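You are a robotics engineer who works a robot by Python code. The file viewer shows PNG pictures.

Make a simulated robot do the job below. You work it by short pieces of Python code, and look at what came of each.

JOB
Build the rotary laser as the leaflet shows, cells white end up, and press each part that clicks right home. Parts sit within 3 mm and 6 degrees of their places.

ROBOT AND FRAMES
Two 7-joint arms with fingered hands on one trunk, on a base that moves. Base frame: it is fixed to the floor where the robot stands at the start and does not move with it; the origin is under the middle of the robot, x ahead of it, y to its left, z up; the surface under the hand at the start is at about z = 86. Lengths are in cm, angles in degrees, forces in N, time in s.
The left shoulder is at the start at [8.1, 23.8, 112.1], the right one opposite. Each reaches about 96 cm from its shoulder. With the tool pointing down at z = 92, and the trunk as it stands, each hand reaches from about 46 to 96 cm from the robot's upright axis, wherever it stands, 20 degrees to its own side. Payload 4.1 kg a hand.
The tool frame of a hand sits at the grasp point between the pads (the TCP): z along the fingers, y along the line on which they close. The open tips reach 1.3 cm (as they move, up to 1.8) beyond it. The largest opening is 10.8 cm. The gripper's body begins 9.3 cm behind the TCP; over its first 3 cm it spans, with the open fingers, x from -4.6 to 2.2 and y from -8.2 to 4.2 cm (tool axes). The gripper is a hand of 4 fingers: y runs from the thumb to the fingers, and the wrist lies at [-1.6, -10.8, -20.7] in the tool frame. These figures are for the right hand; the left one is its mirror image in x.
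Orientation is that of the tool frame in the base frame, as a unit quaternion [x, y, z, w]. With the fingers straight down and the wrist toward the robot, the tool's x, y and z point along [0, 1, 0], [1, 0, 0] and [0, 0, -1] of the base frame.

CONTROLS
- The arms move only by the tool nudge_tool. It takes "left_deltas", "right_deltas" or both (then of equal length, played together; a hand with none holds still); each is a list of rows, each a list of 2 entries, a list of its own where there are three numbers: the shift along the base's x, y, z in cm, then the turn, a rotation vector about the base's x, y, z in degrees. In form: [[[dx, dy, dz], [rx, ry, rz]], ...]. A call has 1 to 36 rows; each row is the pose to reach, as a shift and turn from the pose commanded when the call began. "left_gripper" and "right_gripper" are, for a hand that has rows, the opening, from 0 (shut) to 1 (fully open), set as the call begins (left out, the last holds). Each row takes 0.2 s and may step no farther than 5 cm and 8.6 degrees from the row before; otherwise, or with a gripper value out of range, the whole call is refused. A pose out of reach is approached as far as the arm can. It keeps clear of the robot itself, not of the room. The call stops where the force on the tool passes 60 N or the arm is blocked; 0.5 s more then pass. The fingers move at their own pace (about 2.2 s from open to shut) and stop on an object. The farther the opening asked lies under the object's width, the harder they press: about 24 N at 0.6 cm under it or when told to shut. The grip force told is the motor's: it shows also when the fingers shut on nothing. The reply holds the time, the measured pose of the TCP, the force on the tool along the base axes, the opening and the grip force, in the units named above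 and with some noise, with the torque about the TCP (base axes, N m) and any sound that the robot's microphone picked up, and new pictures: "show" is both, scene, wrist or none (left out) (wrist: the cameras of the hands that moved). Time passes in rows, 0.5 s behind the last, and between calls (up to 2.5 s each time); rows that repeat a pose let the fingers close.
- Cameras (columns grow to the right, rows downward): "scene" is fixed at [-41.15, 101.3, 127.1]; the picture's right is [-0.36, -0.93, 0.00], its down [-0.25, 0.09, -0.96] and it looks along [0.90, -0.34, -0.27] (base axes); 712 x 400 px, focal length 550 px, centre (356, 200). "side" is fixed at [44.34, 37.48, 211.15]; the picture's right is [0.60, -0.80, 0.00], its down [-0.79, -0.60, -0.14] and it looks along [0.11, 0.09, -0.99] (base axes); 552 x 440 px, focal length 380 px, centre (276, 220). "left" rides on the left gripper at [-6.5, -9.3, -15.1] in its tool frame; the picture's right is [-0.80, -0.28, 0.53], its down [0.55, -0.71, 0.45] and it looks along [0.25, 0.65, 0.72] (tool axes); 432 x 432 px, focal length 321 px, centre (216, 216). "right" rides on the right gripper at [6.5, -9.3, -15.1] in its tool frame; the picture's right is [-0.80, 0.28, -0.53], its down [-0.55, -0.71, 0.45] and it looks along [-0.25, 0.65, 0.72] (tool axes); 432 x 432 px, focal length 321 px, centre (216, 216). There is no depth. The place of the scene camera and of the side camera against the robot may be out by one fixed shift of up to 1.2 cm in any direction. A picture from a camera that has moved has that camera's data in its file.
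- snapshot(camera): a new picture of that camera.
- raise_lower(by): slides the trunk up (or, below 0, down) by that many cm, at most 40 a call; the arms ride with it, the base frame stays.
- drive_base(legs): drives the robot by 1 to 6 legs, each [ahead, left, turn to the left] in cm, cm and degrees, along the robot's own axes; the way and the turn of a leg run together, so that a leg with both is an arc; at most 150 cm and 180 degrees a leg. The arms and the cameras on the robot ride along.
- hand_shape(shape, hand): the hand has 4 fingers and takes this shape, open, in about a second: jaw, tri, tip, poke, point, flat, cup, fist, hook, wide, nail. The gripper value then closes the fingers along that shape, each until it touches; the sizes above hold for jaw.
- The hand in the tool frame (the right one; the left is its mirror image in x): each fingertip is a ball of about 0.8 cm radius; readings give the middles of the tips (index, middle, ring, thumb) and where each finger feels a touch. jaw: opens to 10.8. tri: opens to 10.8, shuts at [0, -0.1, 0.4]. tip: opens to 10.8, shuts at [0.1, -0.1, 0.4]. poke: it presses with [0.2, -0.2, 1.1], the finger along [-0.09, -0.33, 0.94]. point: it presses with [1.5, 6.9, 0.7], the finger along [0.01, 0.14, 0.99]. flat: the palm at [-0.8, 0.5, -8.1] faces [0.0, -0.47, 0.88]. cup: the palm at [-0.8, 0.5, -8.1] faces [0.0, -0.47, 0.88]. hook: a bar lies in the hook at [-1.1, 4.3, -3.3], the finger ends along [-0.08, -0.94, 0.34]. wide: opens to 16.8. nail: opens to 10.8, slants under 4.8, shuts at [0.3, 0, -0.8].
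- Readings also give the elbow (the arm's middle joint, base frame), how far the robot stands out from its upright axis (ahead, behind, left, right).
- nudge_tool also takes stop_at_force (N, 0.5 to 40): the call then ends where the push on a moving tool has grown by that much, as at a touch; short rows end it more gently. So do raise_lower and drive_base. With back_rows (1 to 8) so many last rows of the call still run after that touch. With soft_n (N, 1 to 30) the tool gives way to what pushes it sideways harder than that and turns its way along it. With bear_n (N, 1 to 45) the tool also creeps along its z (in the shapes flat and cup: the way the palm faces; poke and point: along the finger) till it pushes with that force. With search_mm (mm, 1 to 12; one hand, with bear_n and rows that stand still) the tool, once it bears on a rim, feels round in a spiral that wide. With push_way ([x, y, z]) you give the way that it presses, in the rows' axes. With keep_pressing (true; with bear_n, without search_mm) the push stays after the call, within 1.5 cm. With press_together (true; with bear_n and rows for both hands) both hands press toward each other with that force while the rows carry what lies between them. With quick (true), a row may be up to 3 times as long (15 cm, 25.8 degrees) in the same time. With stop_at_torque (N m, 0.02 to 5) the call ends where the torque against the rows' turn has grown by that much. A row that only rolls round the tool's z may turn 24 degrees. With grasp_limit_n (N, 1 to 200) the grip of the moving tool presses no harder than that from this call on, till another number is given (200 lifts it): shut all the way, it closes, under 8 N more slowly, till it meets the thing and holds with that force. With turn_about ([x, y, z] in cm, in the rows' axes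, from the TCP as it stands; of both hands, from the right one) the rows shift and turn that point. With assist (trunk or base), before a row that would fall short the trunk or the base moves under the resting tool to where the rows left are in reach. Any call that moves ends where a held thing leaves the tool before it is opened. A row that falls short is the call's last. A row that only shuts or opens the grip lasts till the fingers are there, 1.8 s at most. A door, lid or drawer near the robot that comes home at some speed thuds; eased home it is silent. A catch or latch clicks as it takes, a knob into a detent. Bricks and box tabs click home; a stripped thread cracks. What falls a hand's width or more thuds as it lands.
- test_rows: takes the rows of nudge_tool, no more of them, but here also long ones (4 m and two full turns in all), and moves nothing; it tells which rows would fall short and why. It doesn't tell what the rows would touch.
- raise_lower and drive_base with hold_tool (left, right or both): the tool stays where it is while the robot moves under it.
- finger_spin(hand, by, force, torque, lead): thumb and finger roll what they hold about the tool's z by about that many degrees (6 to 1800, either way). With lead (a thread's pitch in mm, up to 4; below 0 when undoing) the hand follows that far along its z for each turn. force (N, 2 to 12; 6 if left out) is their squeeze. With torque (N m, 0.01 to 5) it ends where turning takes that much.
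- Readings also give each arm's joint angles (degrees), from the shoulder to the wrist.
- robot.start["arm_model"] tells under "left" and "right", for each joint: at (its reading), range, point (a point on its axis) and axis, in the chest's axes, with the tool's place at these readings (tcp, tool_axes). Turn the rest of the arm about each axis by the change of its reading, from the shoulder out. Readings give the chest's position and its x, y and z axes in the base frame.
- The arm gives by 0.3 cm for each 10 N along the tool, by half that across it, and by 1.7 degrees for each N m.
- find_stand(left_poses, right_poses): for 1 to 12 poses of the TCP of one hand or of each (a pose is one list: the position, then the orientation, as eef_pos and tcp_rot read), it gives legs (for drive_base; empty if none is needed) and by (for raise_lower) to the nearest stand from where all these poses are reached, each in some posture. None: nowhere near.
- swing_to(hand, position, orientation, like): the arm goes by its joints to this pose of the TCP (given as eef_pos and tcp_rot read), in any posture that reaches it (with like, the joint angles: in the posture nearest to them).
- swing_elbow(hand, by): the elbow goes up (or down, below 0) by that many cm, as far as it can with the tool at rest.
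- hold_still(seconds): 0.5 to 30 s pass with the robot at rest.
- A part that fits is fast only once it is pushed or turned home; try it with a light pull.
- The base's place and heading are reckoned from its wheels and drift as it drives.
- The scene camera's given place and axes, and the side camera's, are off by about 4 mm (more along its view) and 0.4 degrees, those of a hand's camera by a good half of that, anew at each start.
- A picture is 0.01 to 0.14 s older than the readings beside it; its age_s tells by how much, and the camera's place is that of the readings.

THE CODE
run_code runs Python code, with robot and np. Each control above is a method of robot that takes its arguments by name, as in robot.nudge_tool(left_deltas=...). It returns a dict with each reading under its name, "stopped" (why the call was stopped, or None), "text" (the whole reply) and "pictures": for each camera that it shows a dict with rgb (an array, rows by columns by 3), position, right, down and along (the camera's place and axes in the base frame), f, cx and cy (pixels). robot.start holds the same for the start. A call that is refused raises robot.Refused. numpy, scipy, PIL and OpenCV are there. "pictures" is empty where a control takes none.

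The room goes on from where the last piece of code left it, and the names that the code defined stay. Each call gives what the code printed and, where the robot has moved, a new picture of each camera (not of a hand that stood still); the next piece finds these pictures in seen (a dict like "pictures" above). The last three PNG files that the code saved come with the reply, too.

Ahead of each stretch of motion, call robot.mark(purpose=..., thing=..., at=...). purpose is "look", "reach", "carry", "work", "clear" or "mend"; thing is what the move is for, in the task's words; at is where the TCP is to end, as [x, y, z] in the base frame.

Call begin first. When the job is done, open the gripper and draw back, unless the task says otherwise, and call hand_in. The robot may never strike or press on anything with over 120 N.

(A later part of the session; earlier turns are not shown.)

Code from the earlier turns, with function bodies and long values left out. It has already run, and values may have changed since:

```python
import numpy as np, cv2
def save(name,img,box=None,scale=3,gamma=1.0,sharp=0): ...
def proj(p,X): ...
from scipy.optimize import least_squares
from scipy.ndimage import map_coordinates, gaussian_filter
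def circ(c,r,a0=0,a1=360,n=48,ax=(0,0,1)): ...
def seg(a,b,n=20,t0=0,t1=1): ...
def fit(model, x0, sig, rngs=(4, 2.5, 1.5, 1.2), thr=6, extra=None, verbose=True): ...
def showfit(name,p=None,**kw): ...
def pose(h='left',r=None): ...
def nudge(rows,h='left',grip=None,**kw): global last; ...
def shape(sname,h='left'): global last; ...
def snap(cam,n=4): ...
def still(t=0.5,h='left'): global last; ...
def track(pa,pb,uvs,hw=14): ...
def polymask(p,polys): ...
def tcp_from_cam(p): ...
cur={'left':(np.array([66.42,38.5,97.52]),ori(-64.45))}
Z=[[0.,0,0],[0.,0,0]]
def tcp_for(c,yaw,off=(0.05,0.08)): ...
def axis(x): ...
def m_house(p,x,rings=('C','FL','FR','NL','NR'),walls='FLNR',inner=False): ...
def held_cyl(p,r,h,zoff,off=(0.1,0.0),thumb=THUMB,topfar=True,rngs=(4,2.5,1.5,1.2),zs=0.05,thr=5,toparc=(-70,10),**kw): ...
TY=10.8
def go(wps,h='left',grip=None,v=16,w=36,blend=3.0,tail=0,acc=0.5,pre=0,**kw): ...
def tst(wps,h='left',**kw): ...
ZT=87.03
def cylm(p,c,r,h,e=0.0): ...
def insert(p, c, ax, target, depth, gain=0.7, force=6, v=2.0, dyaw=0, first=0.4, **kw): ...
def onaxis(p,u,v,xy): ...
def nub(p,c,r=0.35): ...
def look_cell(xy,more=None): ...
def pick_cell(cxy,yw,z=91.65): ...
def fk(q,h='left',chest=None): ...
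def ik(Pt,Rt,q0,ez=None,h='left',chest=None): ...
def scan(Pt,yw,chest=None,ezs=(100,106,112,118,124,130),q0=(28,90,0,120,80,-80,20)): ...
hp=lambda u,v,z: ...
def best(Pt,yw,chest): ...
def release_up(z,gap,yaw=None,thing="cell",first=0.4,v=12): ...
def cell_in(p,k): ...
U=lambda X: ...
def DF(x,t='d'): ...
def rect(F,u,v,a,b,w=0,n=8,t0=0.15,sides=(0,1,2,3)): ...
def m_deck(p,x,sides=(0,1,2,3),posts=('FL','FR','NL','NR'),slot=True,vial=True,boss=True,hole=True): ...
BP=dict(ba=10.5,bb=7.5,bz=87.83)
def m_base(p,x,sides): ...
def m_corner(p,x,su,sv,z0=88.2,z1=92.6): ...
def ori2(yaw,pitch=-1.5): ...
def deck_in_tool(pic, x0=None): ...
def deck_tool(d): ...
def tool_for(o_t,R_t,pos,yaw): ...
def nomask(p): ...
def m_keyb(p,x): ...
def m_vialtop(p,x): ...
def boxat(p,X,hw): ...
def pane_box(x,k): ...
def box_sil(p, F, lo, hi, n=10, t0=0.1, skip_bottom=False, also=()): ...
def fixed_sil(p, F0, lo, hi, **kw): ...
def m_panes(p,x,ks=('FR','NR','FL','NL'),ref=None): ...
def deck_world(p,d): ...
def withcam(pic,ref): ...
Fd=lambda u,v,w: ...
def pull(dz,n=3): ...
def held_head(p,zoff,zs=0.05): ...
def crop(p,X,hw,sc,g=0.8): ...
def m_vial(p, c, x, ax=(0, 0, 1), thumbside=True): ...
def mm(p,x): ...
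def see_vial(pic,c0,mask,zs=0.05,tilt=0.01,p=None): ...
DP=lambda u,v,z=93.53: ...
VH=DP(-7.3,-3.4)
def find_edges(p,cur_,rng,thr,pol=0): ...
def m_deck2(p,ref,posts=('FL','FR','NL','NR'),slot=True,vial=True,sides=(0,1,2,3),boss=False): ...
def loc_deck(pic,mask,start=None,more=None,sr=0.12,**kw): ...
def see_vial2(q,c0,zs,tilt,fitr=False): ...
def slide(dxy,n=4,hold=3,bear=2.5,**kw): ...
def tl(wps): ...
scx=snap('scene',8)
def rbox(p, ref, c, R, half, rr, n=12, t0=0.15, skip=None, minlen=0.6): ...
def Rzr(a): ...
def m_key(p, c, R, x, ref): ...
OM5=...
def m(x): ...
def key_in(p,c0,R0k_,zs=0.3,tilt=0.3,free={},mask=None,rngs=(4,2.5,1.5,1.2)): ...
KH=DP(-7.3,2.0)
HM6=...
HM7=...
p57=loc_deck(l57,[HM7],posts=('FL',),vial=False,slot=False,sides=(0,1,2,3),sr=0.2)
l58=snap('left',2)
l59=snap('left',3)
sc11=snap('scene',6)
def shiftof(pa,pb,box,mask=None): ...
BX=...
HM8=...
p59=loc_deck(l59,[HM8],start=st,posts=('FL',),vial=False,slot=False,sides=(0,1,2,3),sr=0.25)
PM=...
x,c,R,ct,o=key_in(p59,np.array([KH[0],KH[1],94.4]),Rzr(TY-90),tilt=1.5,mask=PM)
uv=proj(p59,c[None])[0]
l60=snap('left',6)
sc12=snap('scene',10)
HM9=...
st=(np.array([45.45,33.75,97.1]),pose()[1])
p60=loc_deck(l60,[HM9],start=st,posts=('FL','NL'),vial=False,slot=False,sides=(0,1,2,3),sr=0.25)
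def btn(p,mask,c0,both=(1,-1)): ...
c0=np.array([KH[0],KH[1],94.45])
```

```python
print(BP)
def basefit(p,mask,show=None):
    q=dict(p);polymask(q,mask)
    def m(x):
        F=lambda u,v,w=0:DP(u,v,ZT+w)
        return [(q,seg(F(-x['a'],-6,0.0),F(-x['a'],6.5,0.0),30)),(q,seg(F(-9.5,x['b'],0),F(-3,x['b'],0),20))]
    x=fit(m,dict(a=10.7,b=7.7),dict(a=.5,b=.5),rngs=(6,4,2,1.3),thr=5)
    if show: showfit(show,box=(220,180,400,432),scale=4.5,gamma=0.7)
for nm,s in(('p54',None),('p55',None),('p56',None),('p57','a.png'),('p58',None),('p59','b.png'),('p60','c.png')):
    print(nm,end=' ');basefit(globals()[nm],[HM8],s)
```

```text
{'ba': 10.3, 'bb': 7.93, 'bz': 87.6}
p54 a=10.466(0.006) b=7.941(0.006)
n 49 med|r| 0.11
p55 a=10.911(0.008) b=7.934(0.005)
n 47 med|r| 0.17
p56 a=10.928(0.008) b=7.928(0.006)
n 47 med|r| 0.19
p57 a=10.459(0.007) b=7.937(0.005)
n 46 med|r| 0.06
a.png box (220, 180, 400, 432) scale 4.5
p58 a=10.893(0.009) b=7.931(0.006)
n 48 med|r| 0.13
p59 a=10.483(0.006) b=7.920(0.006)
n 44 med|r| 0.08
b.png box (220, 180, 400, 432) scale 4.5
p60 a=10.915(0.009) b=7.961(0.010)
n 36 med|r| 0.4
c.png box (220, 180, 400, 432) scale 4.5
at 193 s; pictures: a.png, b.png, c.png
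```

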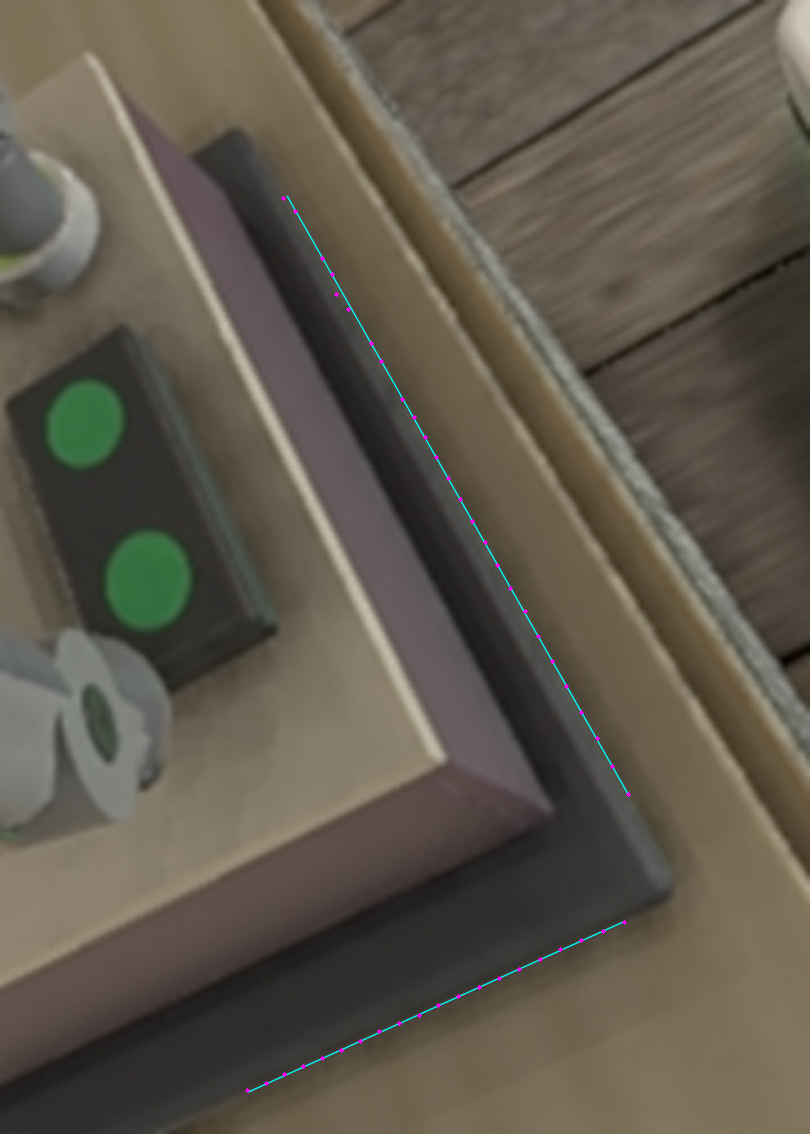

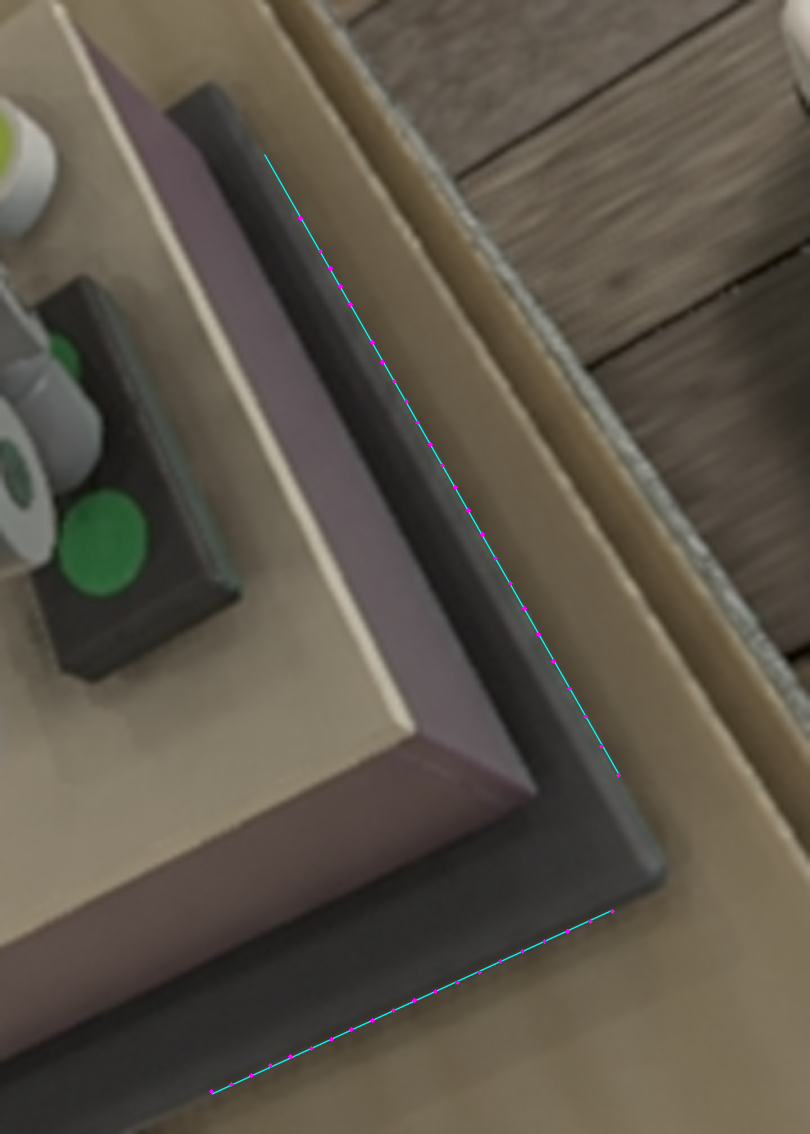

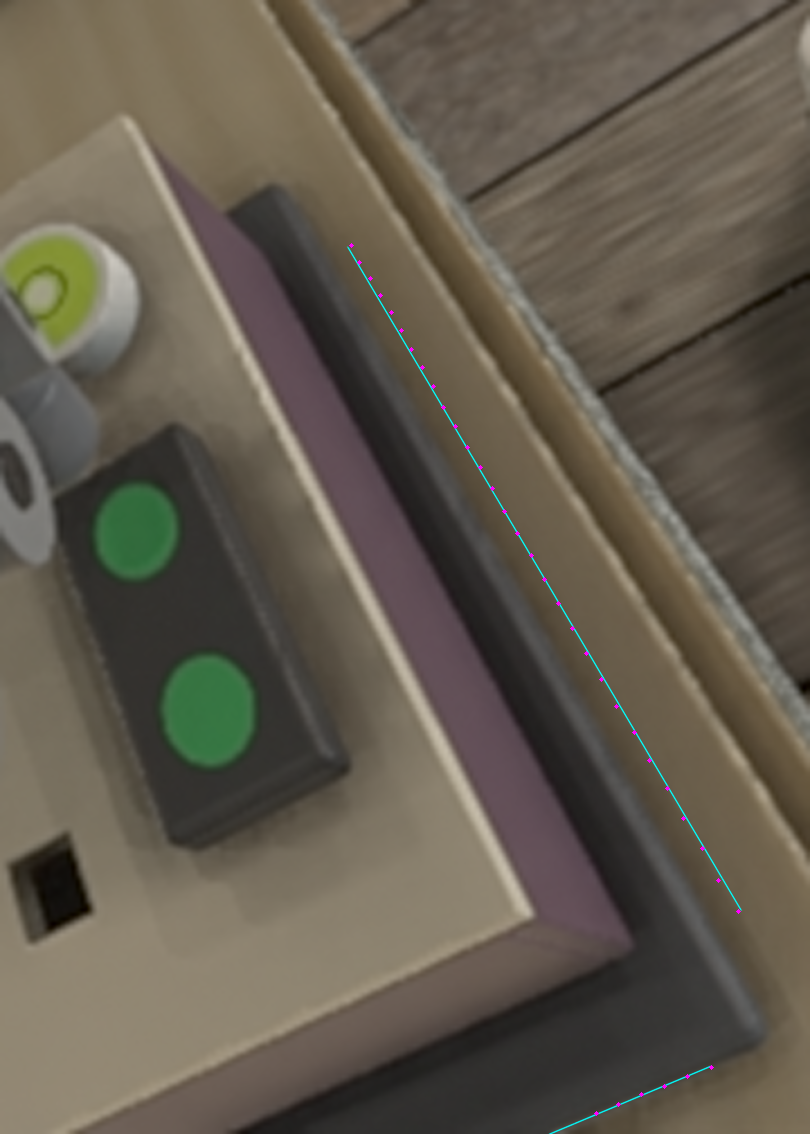

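```python
cur['left']=(tcp_from_cam(p60)[0],cur['left'][1])
Rc=cur['left'][1];off=Rc.apply([-0.5,0.15,0])
T=np.array([VH[0]-off[0],VH[1]-off[1],95.85])
robot.mark(purpose="work",thing="vial",at=[float(T[0]),float(T[1]),95.55])
r=go([(T+[0,0.3,1.1],None),(T,None)],v=7,blend=0.7,acc=0.3)
l61=snap('left',3)
z0=pose()[0][2]
for Fn in(7,11,15,19):
    r=nudge([Z]*4,bear_n=Fn,push_way=[0,0,-1])
    print(Fn,z0-pose()[0][2],r.get('heard'))
    if r.get('heard'): break
l62=snap('left',3)
save('a.png',l62['rgb'],box=(160,200,330,400),scale=5,gamma=0.7)
```

```text
t=193.9 stop=None pos=[46.53 30.4  95.74] yaw=-79.09 z_axis=[ 0.53 -0.76] F=[-0.7, -1.0, 0.2] T=[-0.01, 0.01, 0.01] gap=0.01 grip=0.0
   | left joints allow a turn about the tool's z of: [180.0, -160.0]
t=195.2 stop=None pos=[46.59 30.34 95.52] yaw=-79.10 z_axis=[ 0.66 -0.86] F=[-0.5, -0.1, 9.6] T=[0.0, 0.04, -0.04] gap=0.01 grip=0.0
   | left_mean force: [-0.07, -0.36, 5.25]
   | left_touch: [[-0.63, 0.15, 1.13], -, -, -]
   | left joints allow a turn about the tool's z of: [180.0, -160.0]
   | heard: snap
7 0.21999999999999886 snap
at 195 s; pictures: scene, left, side, a.png
```

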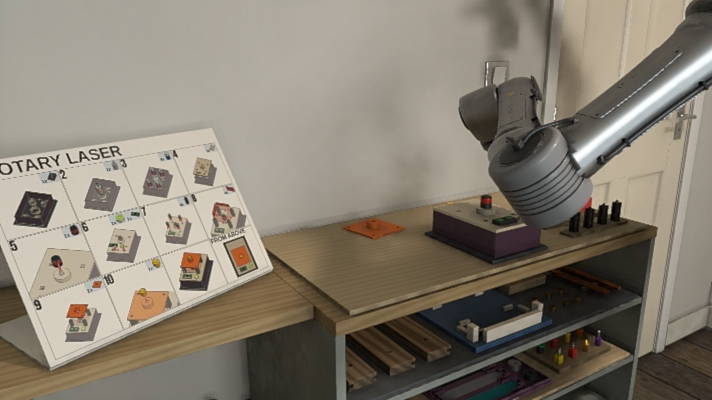

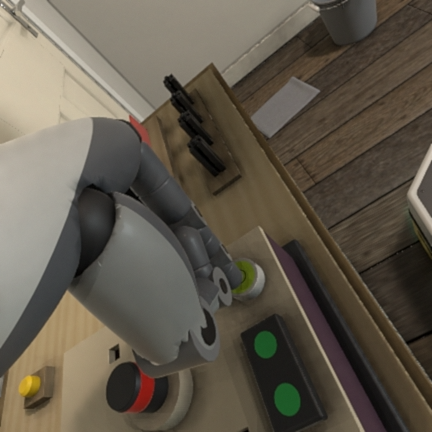

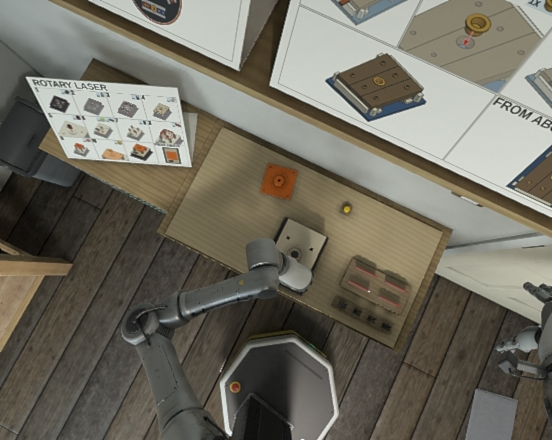

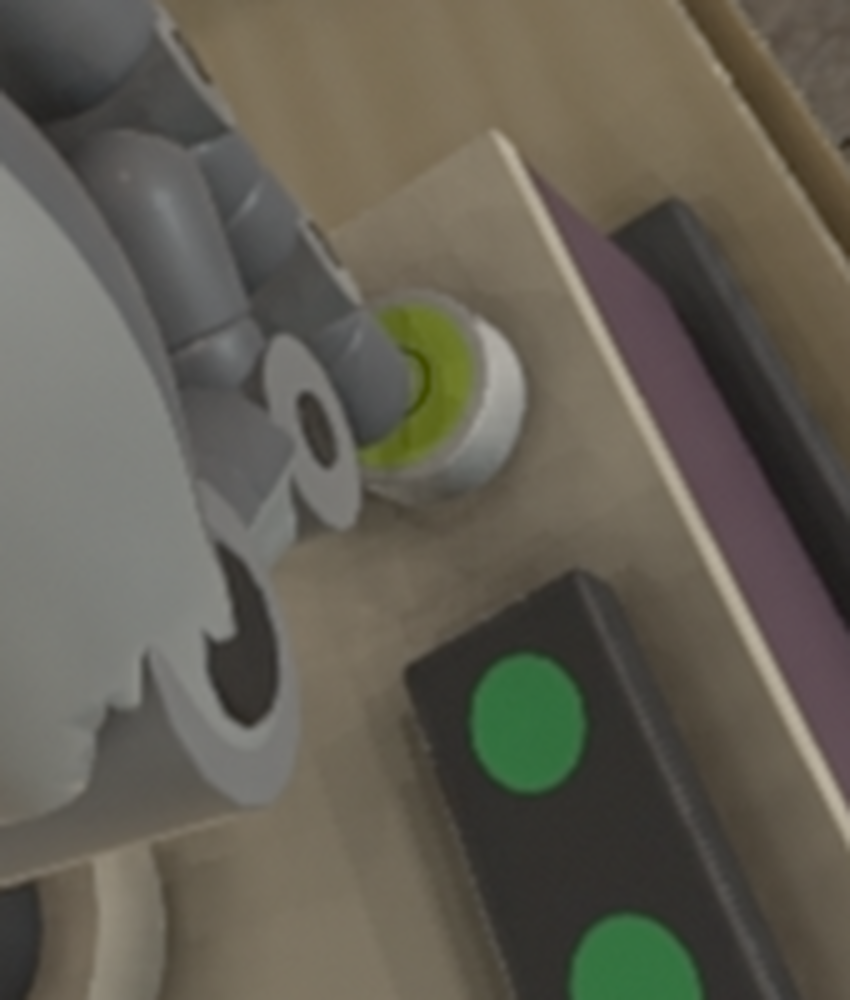

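```python
cur['left']=(np.array([cur['left'][0][0],cur['left'][0][1],95.55-0.35]),cur['left'][1])
Pc=cur['left'][0]
Rk=ori2(TY-90,-0.2)
T=np.array([KH[0],KH[1],97.4])-Rk.apply([0.0,0.0,0])
robot.mark(purpose="reach",thing="keypad",at=[float(T[0]),float(T[1]),94.9])
r=go([((Pc[0],Pc[1],96.8),None),(T,Rk)],v=9,blend=1.0,acc=0.4)
shape('tri')
l63=snap('left',4);save('a.png',l63['rgb'],scale=2.5,gamma=0.8)
```

```text
t=196.9 stop=None pos=[44.97 35.53 97.28] yaw=-79.09 z_axis=[-0.1  -0.13] F=[0.1, 0.3, -0.3] T=[-0.03, 0.01, 0.0] gap=0.01 grip=0.0
   | left joints allow a turn about the tool's z of: [170.0, -170.0]
t=197.8 stop=None pos=[45.02 35.54 97.28] yaw=-79.09 z_axis=[-0.1  -0.13] F=[-0.6, -0.1, -0.1] T=[0.0, 0.01, 0.0] gap=10.13 grip=0.1
[[-0.94, 5.61, 0.47], [0.97, 5.61, 0.39], [2.7, -0.76, -5.98], [0.7, -5.83, 0.33]]
at 198 s; pictures: scene, left, side, a.png
```

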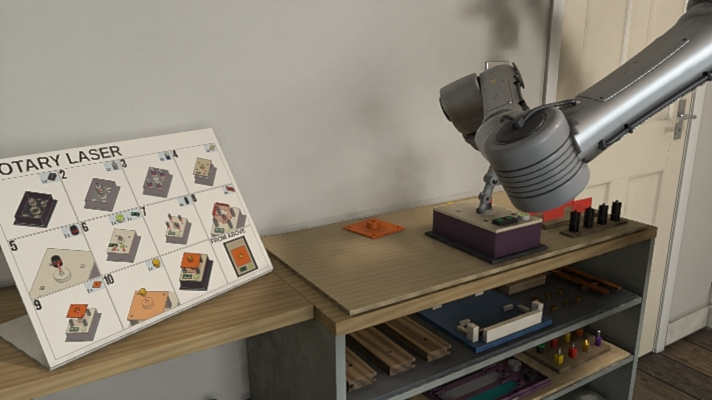

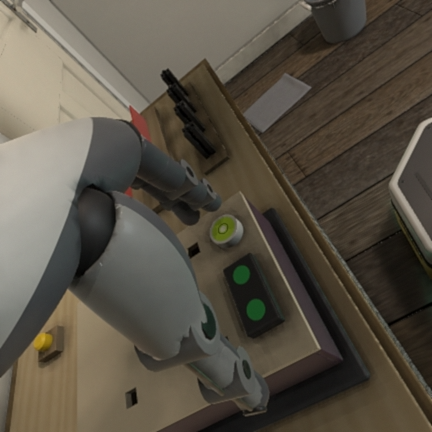

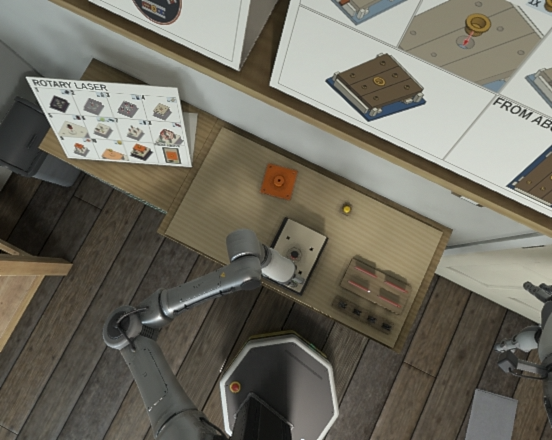

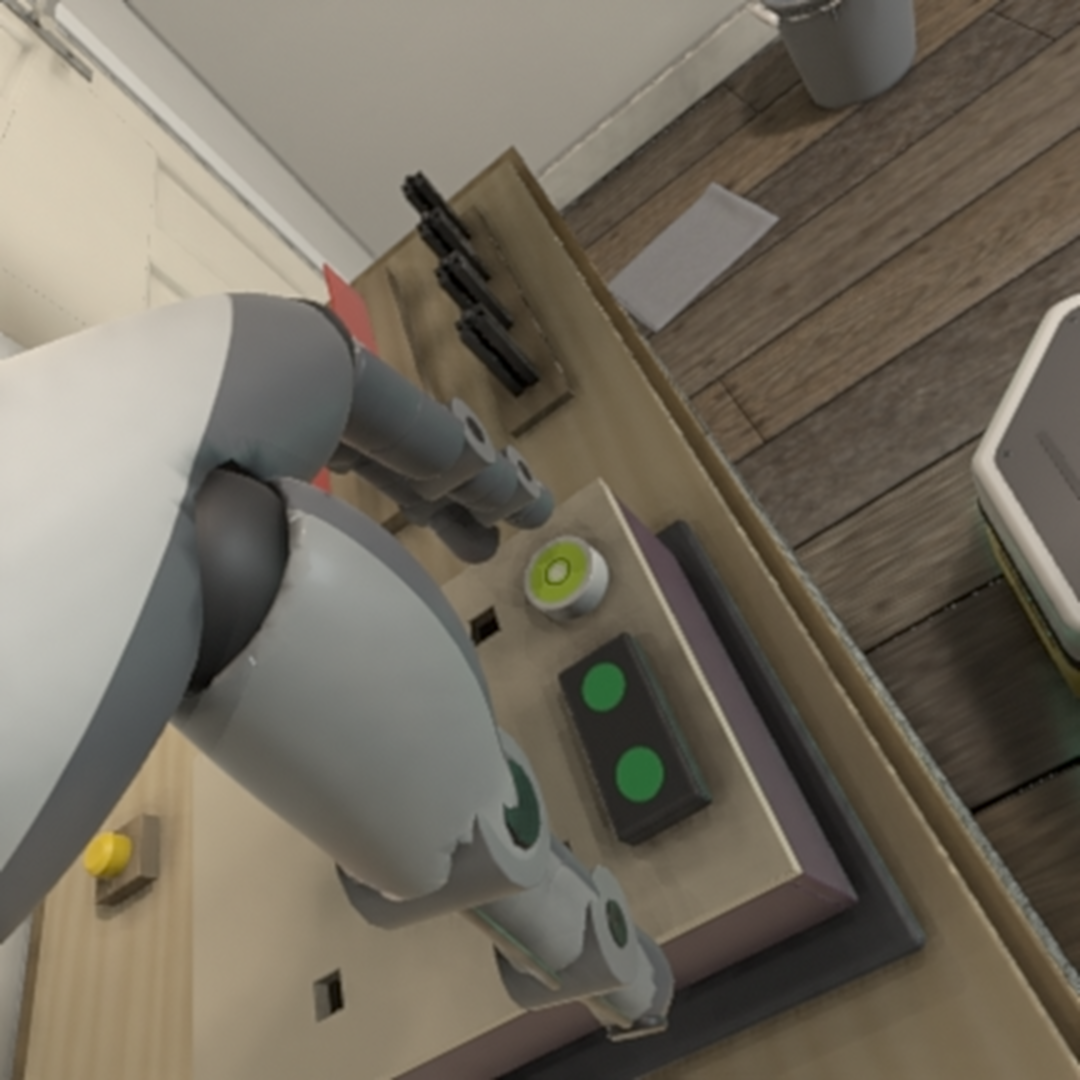

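```python
HM10=[(0,140),(95,115),(135,122),(146,138),(190,155),(225,195),(245,225),(243,245),(222,256),(250,250),(288,320),(255,342),(272,390),(268,418),(240,418),(195,400),(185,372),(145,376),(115,335),(66,292),(0,378)]
st=(cur['left'][0],pose()[1])
p63=loc_deck(l63,[HM10],start=st,posts=('FL','NR'),vial=False,slot=False,sides=(0,1,2,3),sr=0.25)
btn(p63,[(0,0),(1,0),(1,1)],np.array([KH[0],KH[1],94.45]))
TH4=[(0,0),(1,0),(1,1)]
x,c=see_vial2(p63,np.array([VH[0],VH[1],94.45]),0.05,0.5);uv=proj(p63,c[None])[0];print('vial',onaxis(p63,uv[0],uv[1],VH))
Pv=tcp_from_cam(p63)[0];cur['left']=(Pv,cur['left'][1])
T=np.array([KH[0],KH[1],94.7])-Rk.apply([0.0,-0.02,0])
d=T-Pv
zs=[0.1,0.3,0.5,0.75,1.0,1.4,1.8,2.1,2.4,float(Pv[2]-94.7)]
rows=[[[float(d[0]*min(1,(i+1)/4)),float(d[1]*min(1,(i+1)/4)),-z],[0.,0,0]] for i,z in enumerate(zs)]
r=nudge(rows,grip=5.45,stop_at_force=3)
print(r['left_fingertips'])
l64=snap('left',3);save('a.png',l64['rgb'],box=(160,200,290,370),scale=6,gamma=0.6)
```

```text
Kx=0.102(0.030) Ky=0.012(0.049) Kz=0.022(0.049) Ka=-0.078(0.122) Kb=-0.084(0.109) Kc=0.025(0.056)
n 90 med|r| 0.04
vision TCP [45.01 35.64 97.44] yaw=-79.07 zax=[-0.02 -0.2 ]  | cur [44.88 35.64 97.4 ] yaw=-79.09 zax=[-0.1  -0.13]
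  btn 1 du,dv at z0 [0.02 0.02] r 0.632 onaxis [94.44  0.03]
  btn -1 du,dv at z0 [-0.01 -0.01] r 0.633 onaxis [94.45  0.01]
x=45.874(0.022) y=30.379(0.033) z=94.470(0.046) tx=0.061(0.483) ty=-0.079(0.483)
n 43 med|r| 0.1
top in tool [-0.15  5.32  2.99]
vial (np.float64(94.41783887604632), np.float64(0.006715095764485589))
t=200.7 stop=stopped in row 10 (left hand): the force on the tool changed by as much as was asked; the commanded pose now lies on the row's line, as far along as the tool got pos=[44.89 35.41 94.94] yaw=-79.09 z_axis=[-0.1  -0.13] F=[0.1, 1.7, 1.2] T=[-0.07, 0.0, 0.01] gap=5.43 grip=0.1
   | left_touch: [-, [0.54, 4.21, 0.63], -, -]
   | left joints allow a turn about the tool's z of: [170.0, -170.0]
   | stopped in row 10 (left hand): the force on the tool changed by as much as was asked; the commanded pose now lies on the row's line, as far along as the tool got
[[-0.91, 3.5, 0.36], [0.89, 3.44, 0.37], [2.7, -0.76, -5.98], [0.32, -3.49, 0.31]]
at 201 s; pictures: scene, left, side, a.png
```

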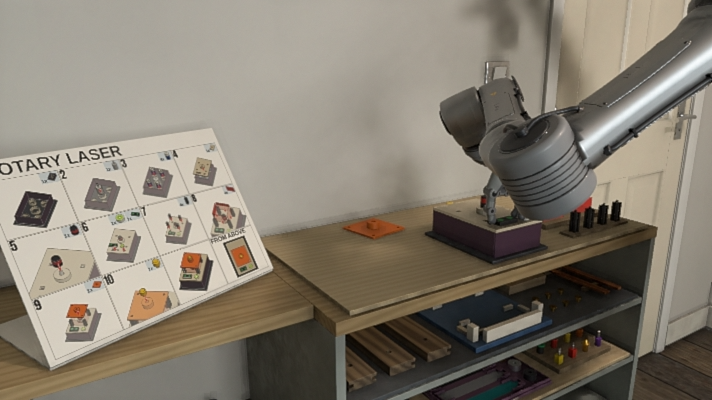

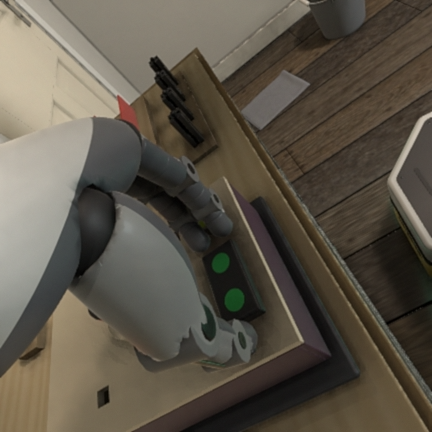

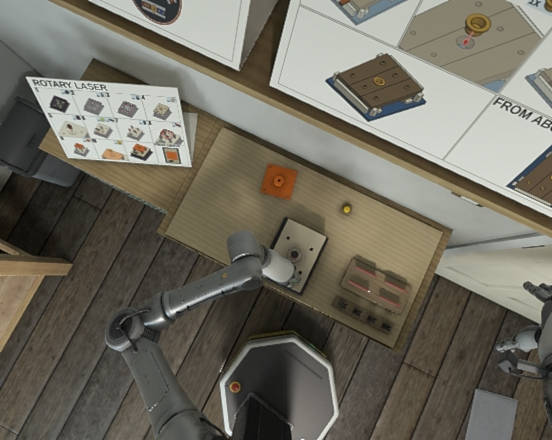

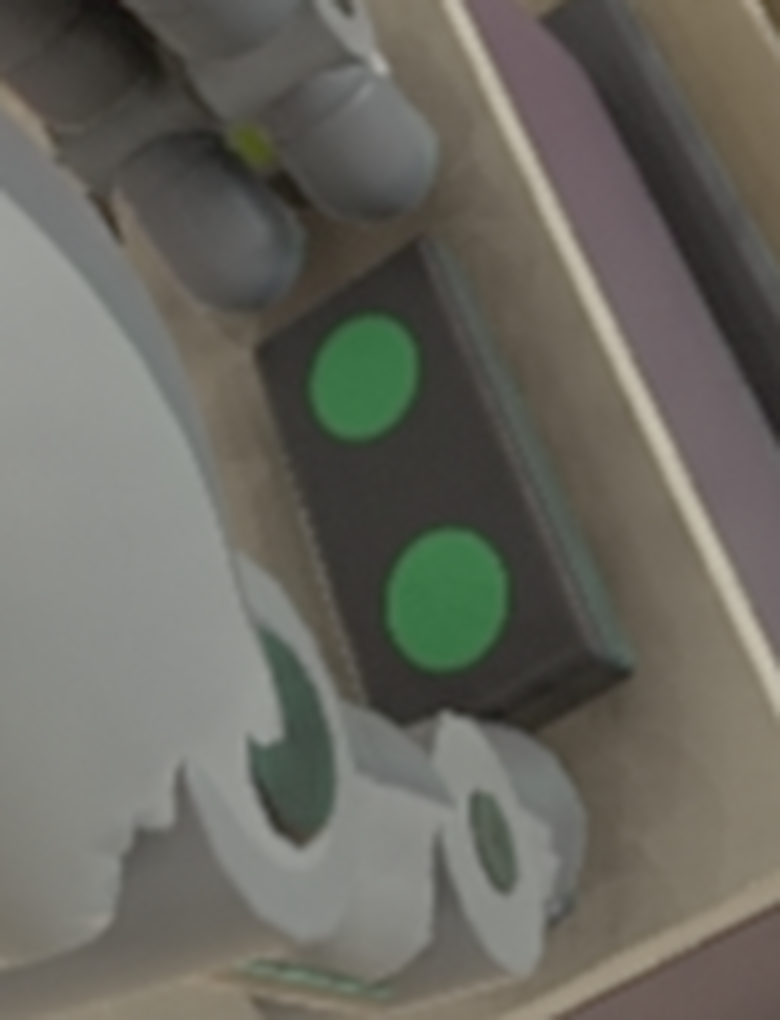

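```python
st=(np.array([44.88,35.55,95.0]),pose()[1])
p64=loc_deck(l64,[HM6],start=st,posts=('FL',),vial=False,slot=False,sides=(0,1,2,3),sr=0.25)
Pv=tcp_from_cam(p64)[0];cur['left']=(Pv,Rk)
d=np.array([KH[0],KH[1],94.88])-Rk.apply([0.0,-0.04,0])-Pv;print(d)
robot.mark(purpose="work",thing="keypad",at=[44.88,35.62,94.9])
rows=[[[float(d[0]*k),float(d[1]*k),float(d[2]*k)],[0.,0,0]] for k in(0.5,1,1,1)]
r=nudge(rows,grip=3.8,grasp_limit_n=7);cur['left']=(Pv+d,Rk)
print(r['left_fingertips'])
l65=snap('left',4);save('a.png',l65['rgb'],box=(160,200,290,370),scale=6,gamma=0.6)
```

```text
Kx=-0.052(0.026) Ky=0.122(0.050) Kz=0.028(0.051) Ka=-0.112(0.141) Kb=-0.134(0.117) Kc=0.032(0.055)
n 89 med|r| 0.06
vision TCP [44.87 35.65 95.06] yaw=-79.06 zax=[ 0.03 -0.24]  | cur [44.88 35.55 95.  ] yaw=-79.09 zax=[-0.1  -0.13]
[ 0.02 -0.05 -0.18]
t=202.6 stop=None pos=[44.86 35.47 94.98] yaw=-79.10 z_axis=[-0.11 -0.01] F=[-0.8, 1.0, 2.4] T=[0.07, 0.03, -0.02] gap=4.49 grip=7.2
   | left_mean force: [-0.61, 1.36, 2.75]
   | left_touch: [[-0.96, 2.27, 0.51], [0.82, 2.28, 0.49], -, [0.32, -2.7, 0.47]]
   | left joints allow a turn about the tool's z of: [170.0, -170.0]
[[-0.85, 2.9, 0.35], [0.87, 2.87, 0.4], [2.66, -0.56, -7.02], [0.38, -3.17, 0.31]]
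at 203 s; pictures: scene, left, side, a.png
```

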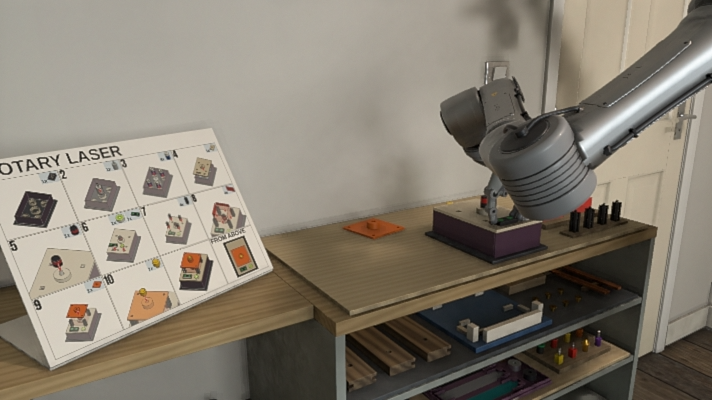

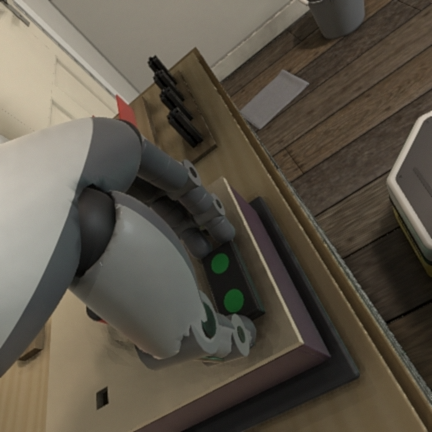

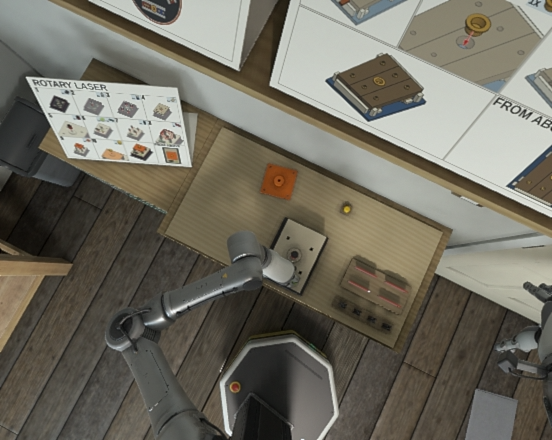

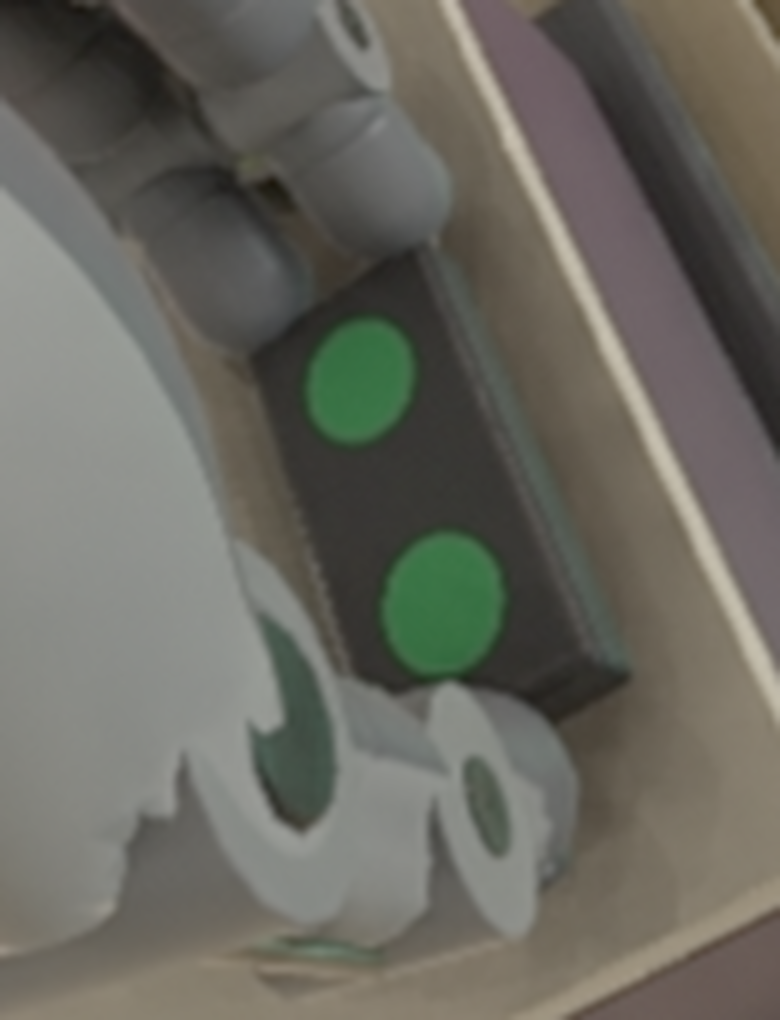

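```python
r=pull(0.27,n=3)
print(r['left_fingertips'],r.get('heard'))
l66=snap('left',4);save('a.png',l66['rgb'],box=(160,200,290,370),scale=6,gamma=0.6)
print('keypad in picture',track(l65,l66,[(220,263),(234,300)],hw=10),'deck',track(l65,l66,[(101,398),(302,343),(226,180)],hw=12),'base',track(l65,l66,[(358,372),(258,197)],hw=10))
r=still(0.6)
```

```text
t=204.1 stop=None pos=[45.   35.43 95.02] yaw=-79.09 z_axis=[-0.11 -0.01] F=[1.1, 1.3, 0.5] T=[0.01, -0.02, 0.02] gap=4.42 grip=5.2
   | left_mean force: [-0.36, 0.96, -0.07]
   | left_touch: [[-0.89, 2.29, 0.68], [0.92, 2.28, 0.62], -, [0.26, -2.66, 0.59]]
   | left joints allow a turn about the tool's z of: [170.0, -170.0]
[[-0.88, 2.89, 0.45], [0.87, 2.87, 0.4], [2.67, -0.51, -7.0], [0.38, -3.17, 0.31]] None
keypad in picture [[1.06 0.6 ]
 [0.88 0.59]] deck [[ 1.36 -0.46]
 [ 0.45  0.39]
 [ 0.76  0.22]] base [[ 1.64 -0.13]
 [ 1.57  0.1 ]]
t=204.7 stop=None pos=[44.99 35.43 95.02] yaw=-79.09 z_axis=[-0.11 -0.01] F=[1.6, 0.8, 1.1] T=[0.0, 0.01, 0.03] gap=4.42 grip=5.0
   | left_mean force: [0.75, 1.2, 0.6]
   | left_touch: [[-0.91, 2.36, 0.63], [0.93, 2.3, 0.68], -, [0.29, -2.74, 0.61]]
at 205 s; pictures: scene, side, a.png
```

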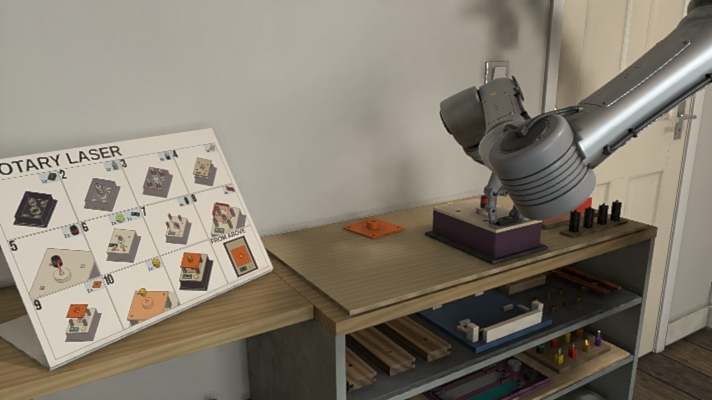

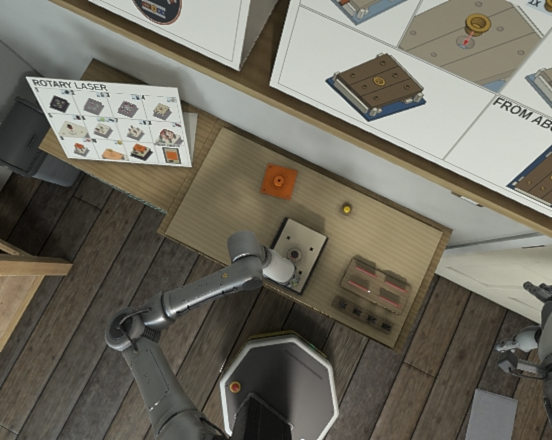

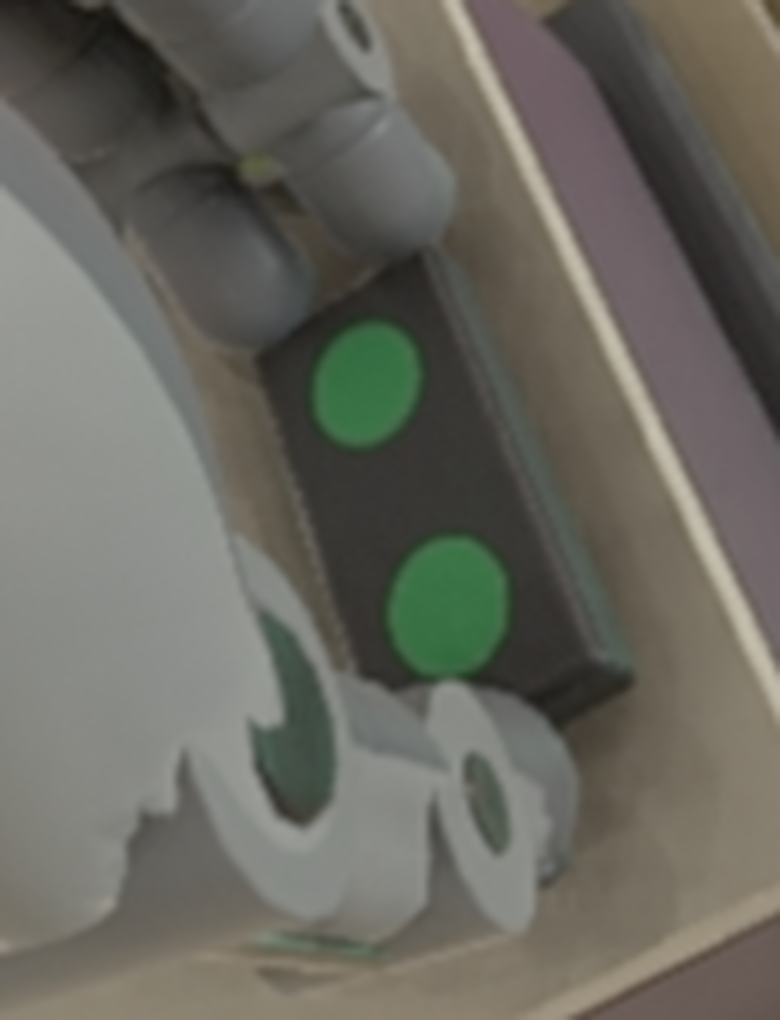

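```python
l67=snap('left',8)
for nm in('l64','l65','l66','l67'):
    st=(np.array([44.88,35.62,95.02]),pose()[1])
    pp=loc_deck(globals()[nm],[HM6],start=st,posts=('FL',),vial=False,slot=False,sides=(0,1,2,3),sr=0.25)
    globals()['p'+nm[1:]]=pp
    btn(pp,[(0,0),(1,0),(1,1)],np.array([KH[0],KH[1],94.45]))
```

```text
Kx=-0.056(0.027) Ky=0.070(0.051) Kz=-0.008(0.053) Ka=-0.188(0.144) Kb=-0.151(0.120) Kc=0.038(0.055)
n 89 med|r| 0.06
vision TCP [44.87 35.65 95.06] yaw=-79.05 zax=[ 0.04 -0.2 ]  | cur [44.88 35.62 95.02] yaw=-79.09 zax=[-0.11 -0.01]
  btn 1 du,dv at z0 [0.01 0.02] r 0.631 onaxis [94.43  0.02]
  btn -1 du,dv at z0 [-0.01 -0.01] r 0.633 onaxis [94.45  0.01]
Kx=-0.034(0.025) Ky=-0.018(0.047) Kz=-0.058(0.050) Ka=-0.071(0.136) Kb=-0.083(0.110) Kc=-0.035(0.054)
n 89 med|r| 0.06
vision TCP [44.86 35.58 94.98] yaw=-79.13 zax=[-0.03 -0.08]  | cur [44.88 35.62 95.02] yaw=-79.09 zax=[-0.11 -0.01]
  btn 1 du,dv at z0 [0.01 0.02] r 0.629 onaxis [94.44  0.02]
  btn -1 du,dv at z0 [-0.01 -0.02] r 0.632 onaxis [94.46  0.02]
Kx=-0.059(0.024) Ky=-0.004(0.045) Kz=0.065(0.047) Ka=-0.164(0.128) Kb=-0.071(0.104) Kc=0.100(0.054)
n 90 med|r| 0.05
vision TCP [44.85 35.59 95.12] yaw=-78.99 zax=[-0.04 -0.18]  | cur [44.88 35.62 95.02] yaw=-79.09 zax=[-0.11 -0.01]
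  btn 1 du,dv at z0 [0.01 0.02] r 0.631 onaxis [94.44  0.02]
  btn -1 du,dv at z0 [-0.01 -0.02] r 0.63 onaxis [94.47  0.02]
Kx=-0.075(0.024) Ky=-0.010(0.046) Kz=0.053(0.049) Ka=-0.172(0.130) Kb=-0.094(0.107) Kc=0.118(0.054)
n 90 med|r| 0.05
vision TCP [44.85 35.58 95.11] yaw=-78.97 zax=[-0.02 -0.18]  | cur [44.88 35.62 95.02] yaw=-79.09 zax=[-0.11 -0.01]
  btn 1 du,dv at z0 [0.01 0.02] r 0.63 onaxis [94.44  0.02]
  btn -1 du,dv at z0 [-0.01 -0.02] r 0.63 onaxis [94.47  0.02]
at 205 s; pictures: none, as the robot has not moved
```

```python
Pv=tcp_from_cam(p67)[0];cur['left']=(Pv,Rk)
robot.mark(purpose="reach",thing="keypad",at=[44.88,35.64,94.4])
rows=[[[0.,0,z],[0.,0,0]] for z in (0.03,0.3,1.0,1.8,float(97.4-Pv[2]))]
r=nudge(rows,'left',5.2);cur['left']=(np.array([Pv[0],Pv[1],97.4]),Rk)
shape('nail')
T=np.array([KH[0],KH[1],97.0])
wp=[((KH[0],KH[1],97.5),-40),(T,TY)]
tst(wp)
```

```text
t=206.7 stop=None pos=[44.9  35.5  97.41] yaw=-79.09 z_axis=[-0.11 -0.01] F=[-1.2, 0.3, -0.1] T=[0.02, -0.02, -0.02] gap=5.18 grip=0.0
   | left joints allow a turn about the tool's z of: [170.0, -170.0]
t=207.6 stop=None pos=[44.9  35.49 97.4 ] yaw=-79.09 z_axis=[-0.1  -0.13] F=[-0.6, 0.1, 0.3] T=[0.02, 0.03, 0.0] gap=10.44 grip=0.0
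[[0.07, 5.99, 0.36], [0.99, -0.37, -4.86], [2.67, -0.69, -5.97], [0.69, -5.95, 0.22]]
14 every row is in reach
at 208 s; pictures: scene, left, side
```

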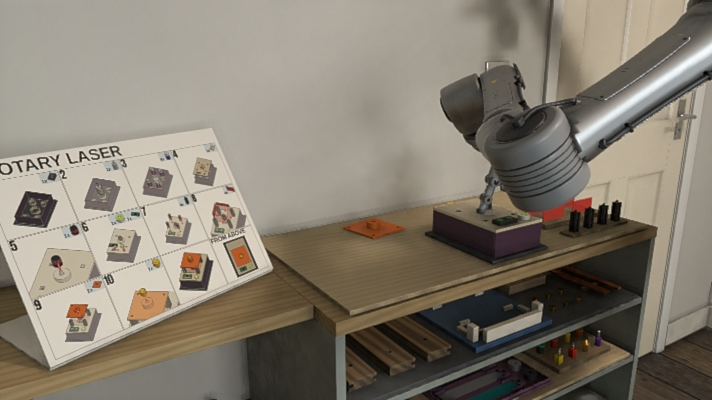

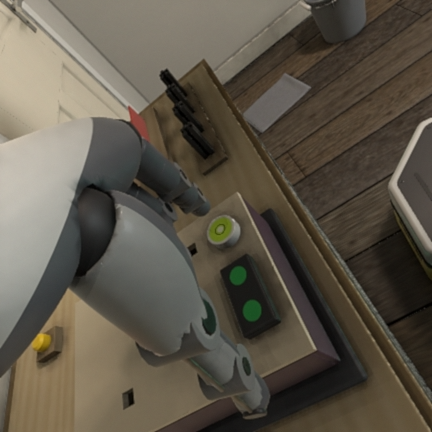

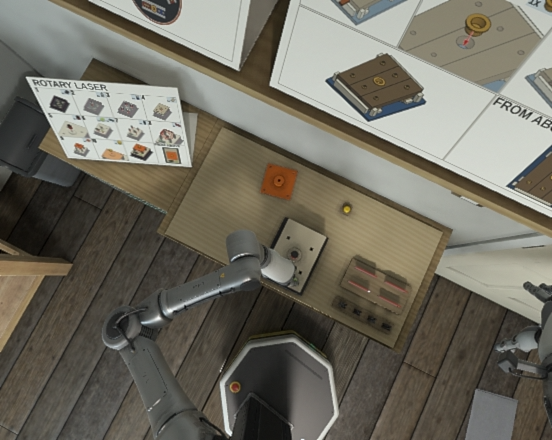

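```python
T=np.array([KH[0],KH[1],96.2])
wp=[((KH[0],KH[1],97.5),-30),((KH[0],KH[1],97.1),TY),(T,None)]
r=go(wp,grip=3.3,v=8,w=34,blend=1.0,stop_at_force=None) if False else go(wp,grip=3.3,v=8,w=34,blend=1.0)
print(r['left_fingertips'],r['left_joint angles'])
l68=snap('left',4);sc13=snap('scene',6)
save('a.png',l68['rgb'],scale=2.5,gamma=0.8)
save('b.png',sc13['rgb'],box=(455,150,560,245),scale=10,gamma=0.7)
```

```text
t=211.4 stop=None pos=[45.02 35.55 96.26] yaw=10.55 z_axis=[-0.23 -0.1 ] F=[-0.8, -0.4, -0.6] T=[0.02, 0.0, -0.01] gap=3.31 grip=0.0
   | left joints allow a turn about the tool's z of: [260.0, -80.0]
[[-0.08, 2.4, -0.72], [0.87, -0.43, -5.04], [2.69, -0.81, -6.01], [0.18, -2.39, -0.95]] [-7.7, 30.4, -9.7, 136.9, 9.7, -89.0, 34.9]
at 211 s; pictures: scene, left, side, a.png, b.png
```

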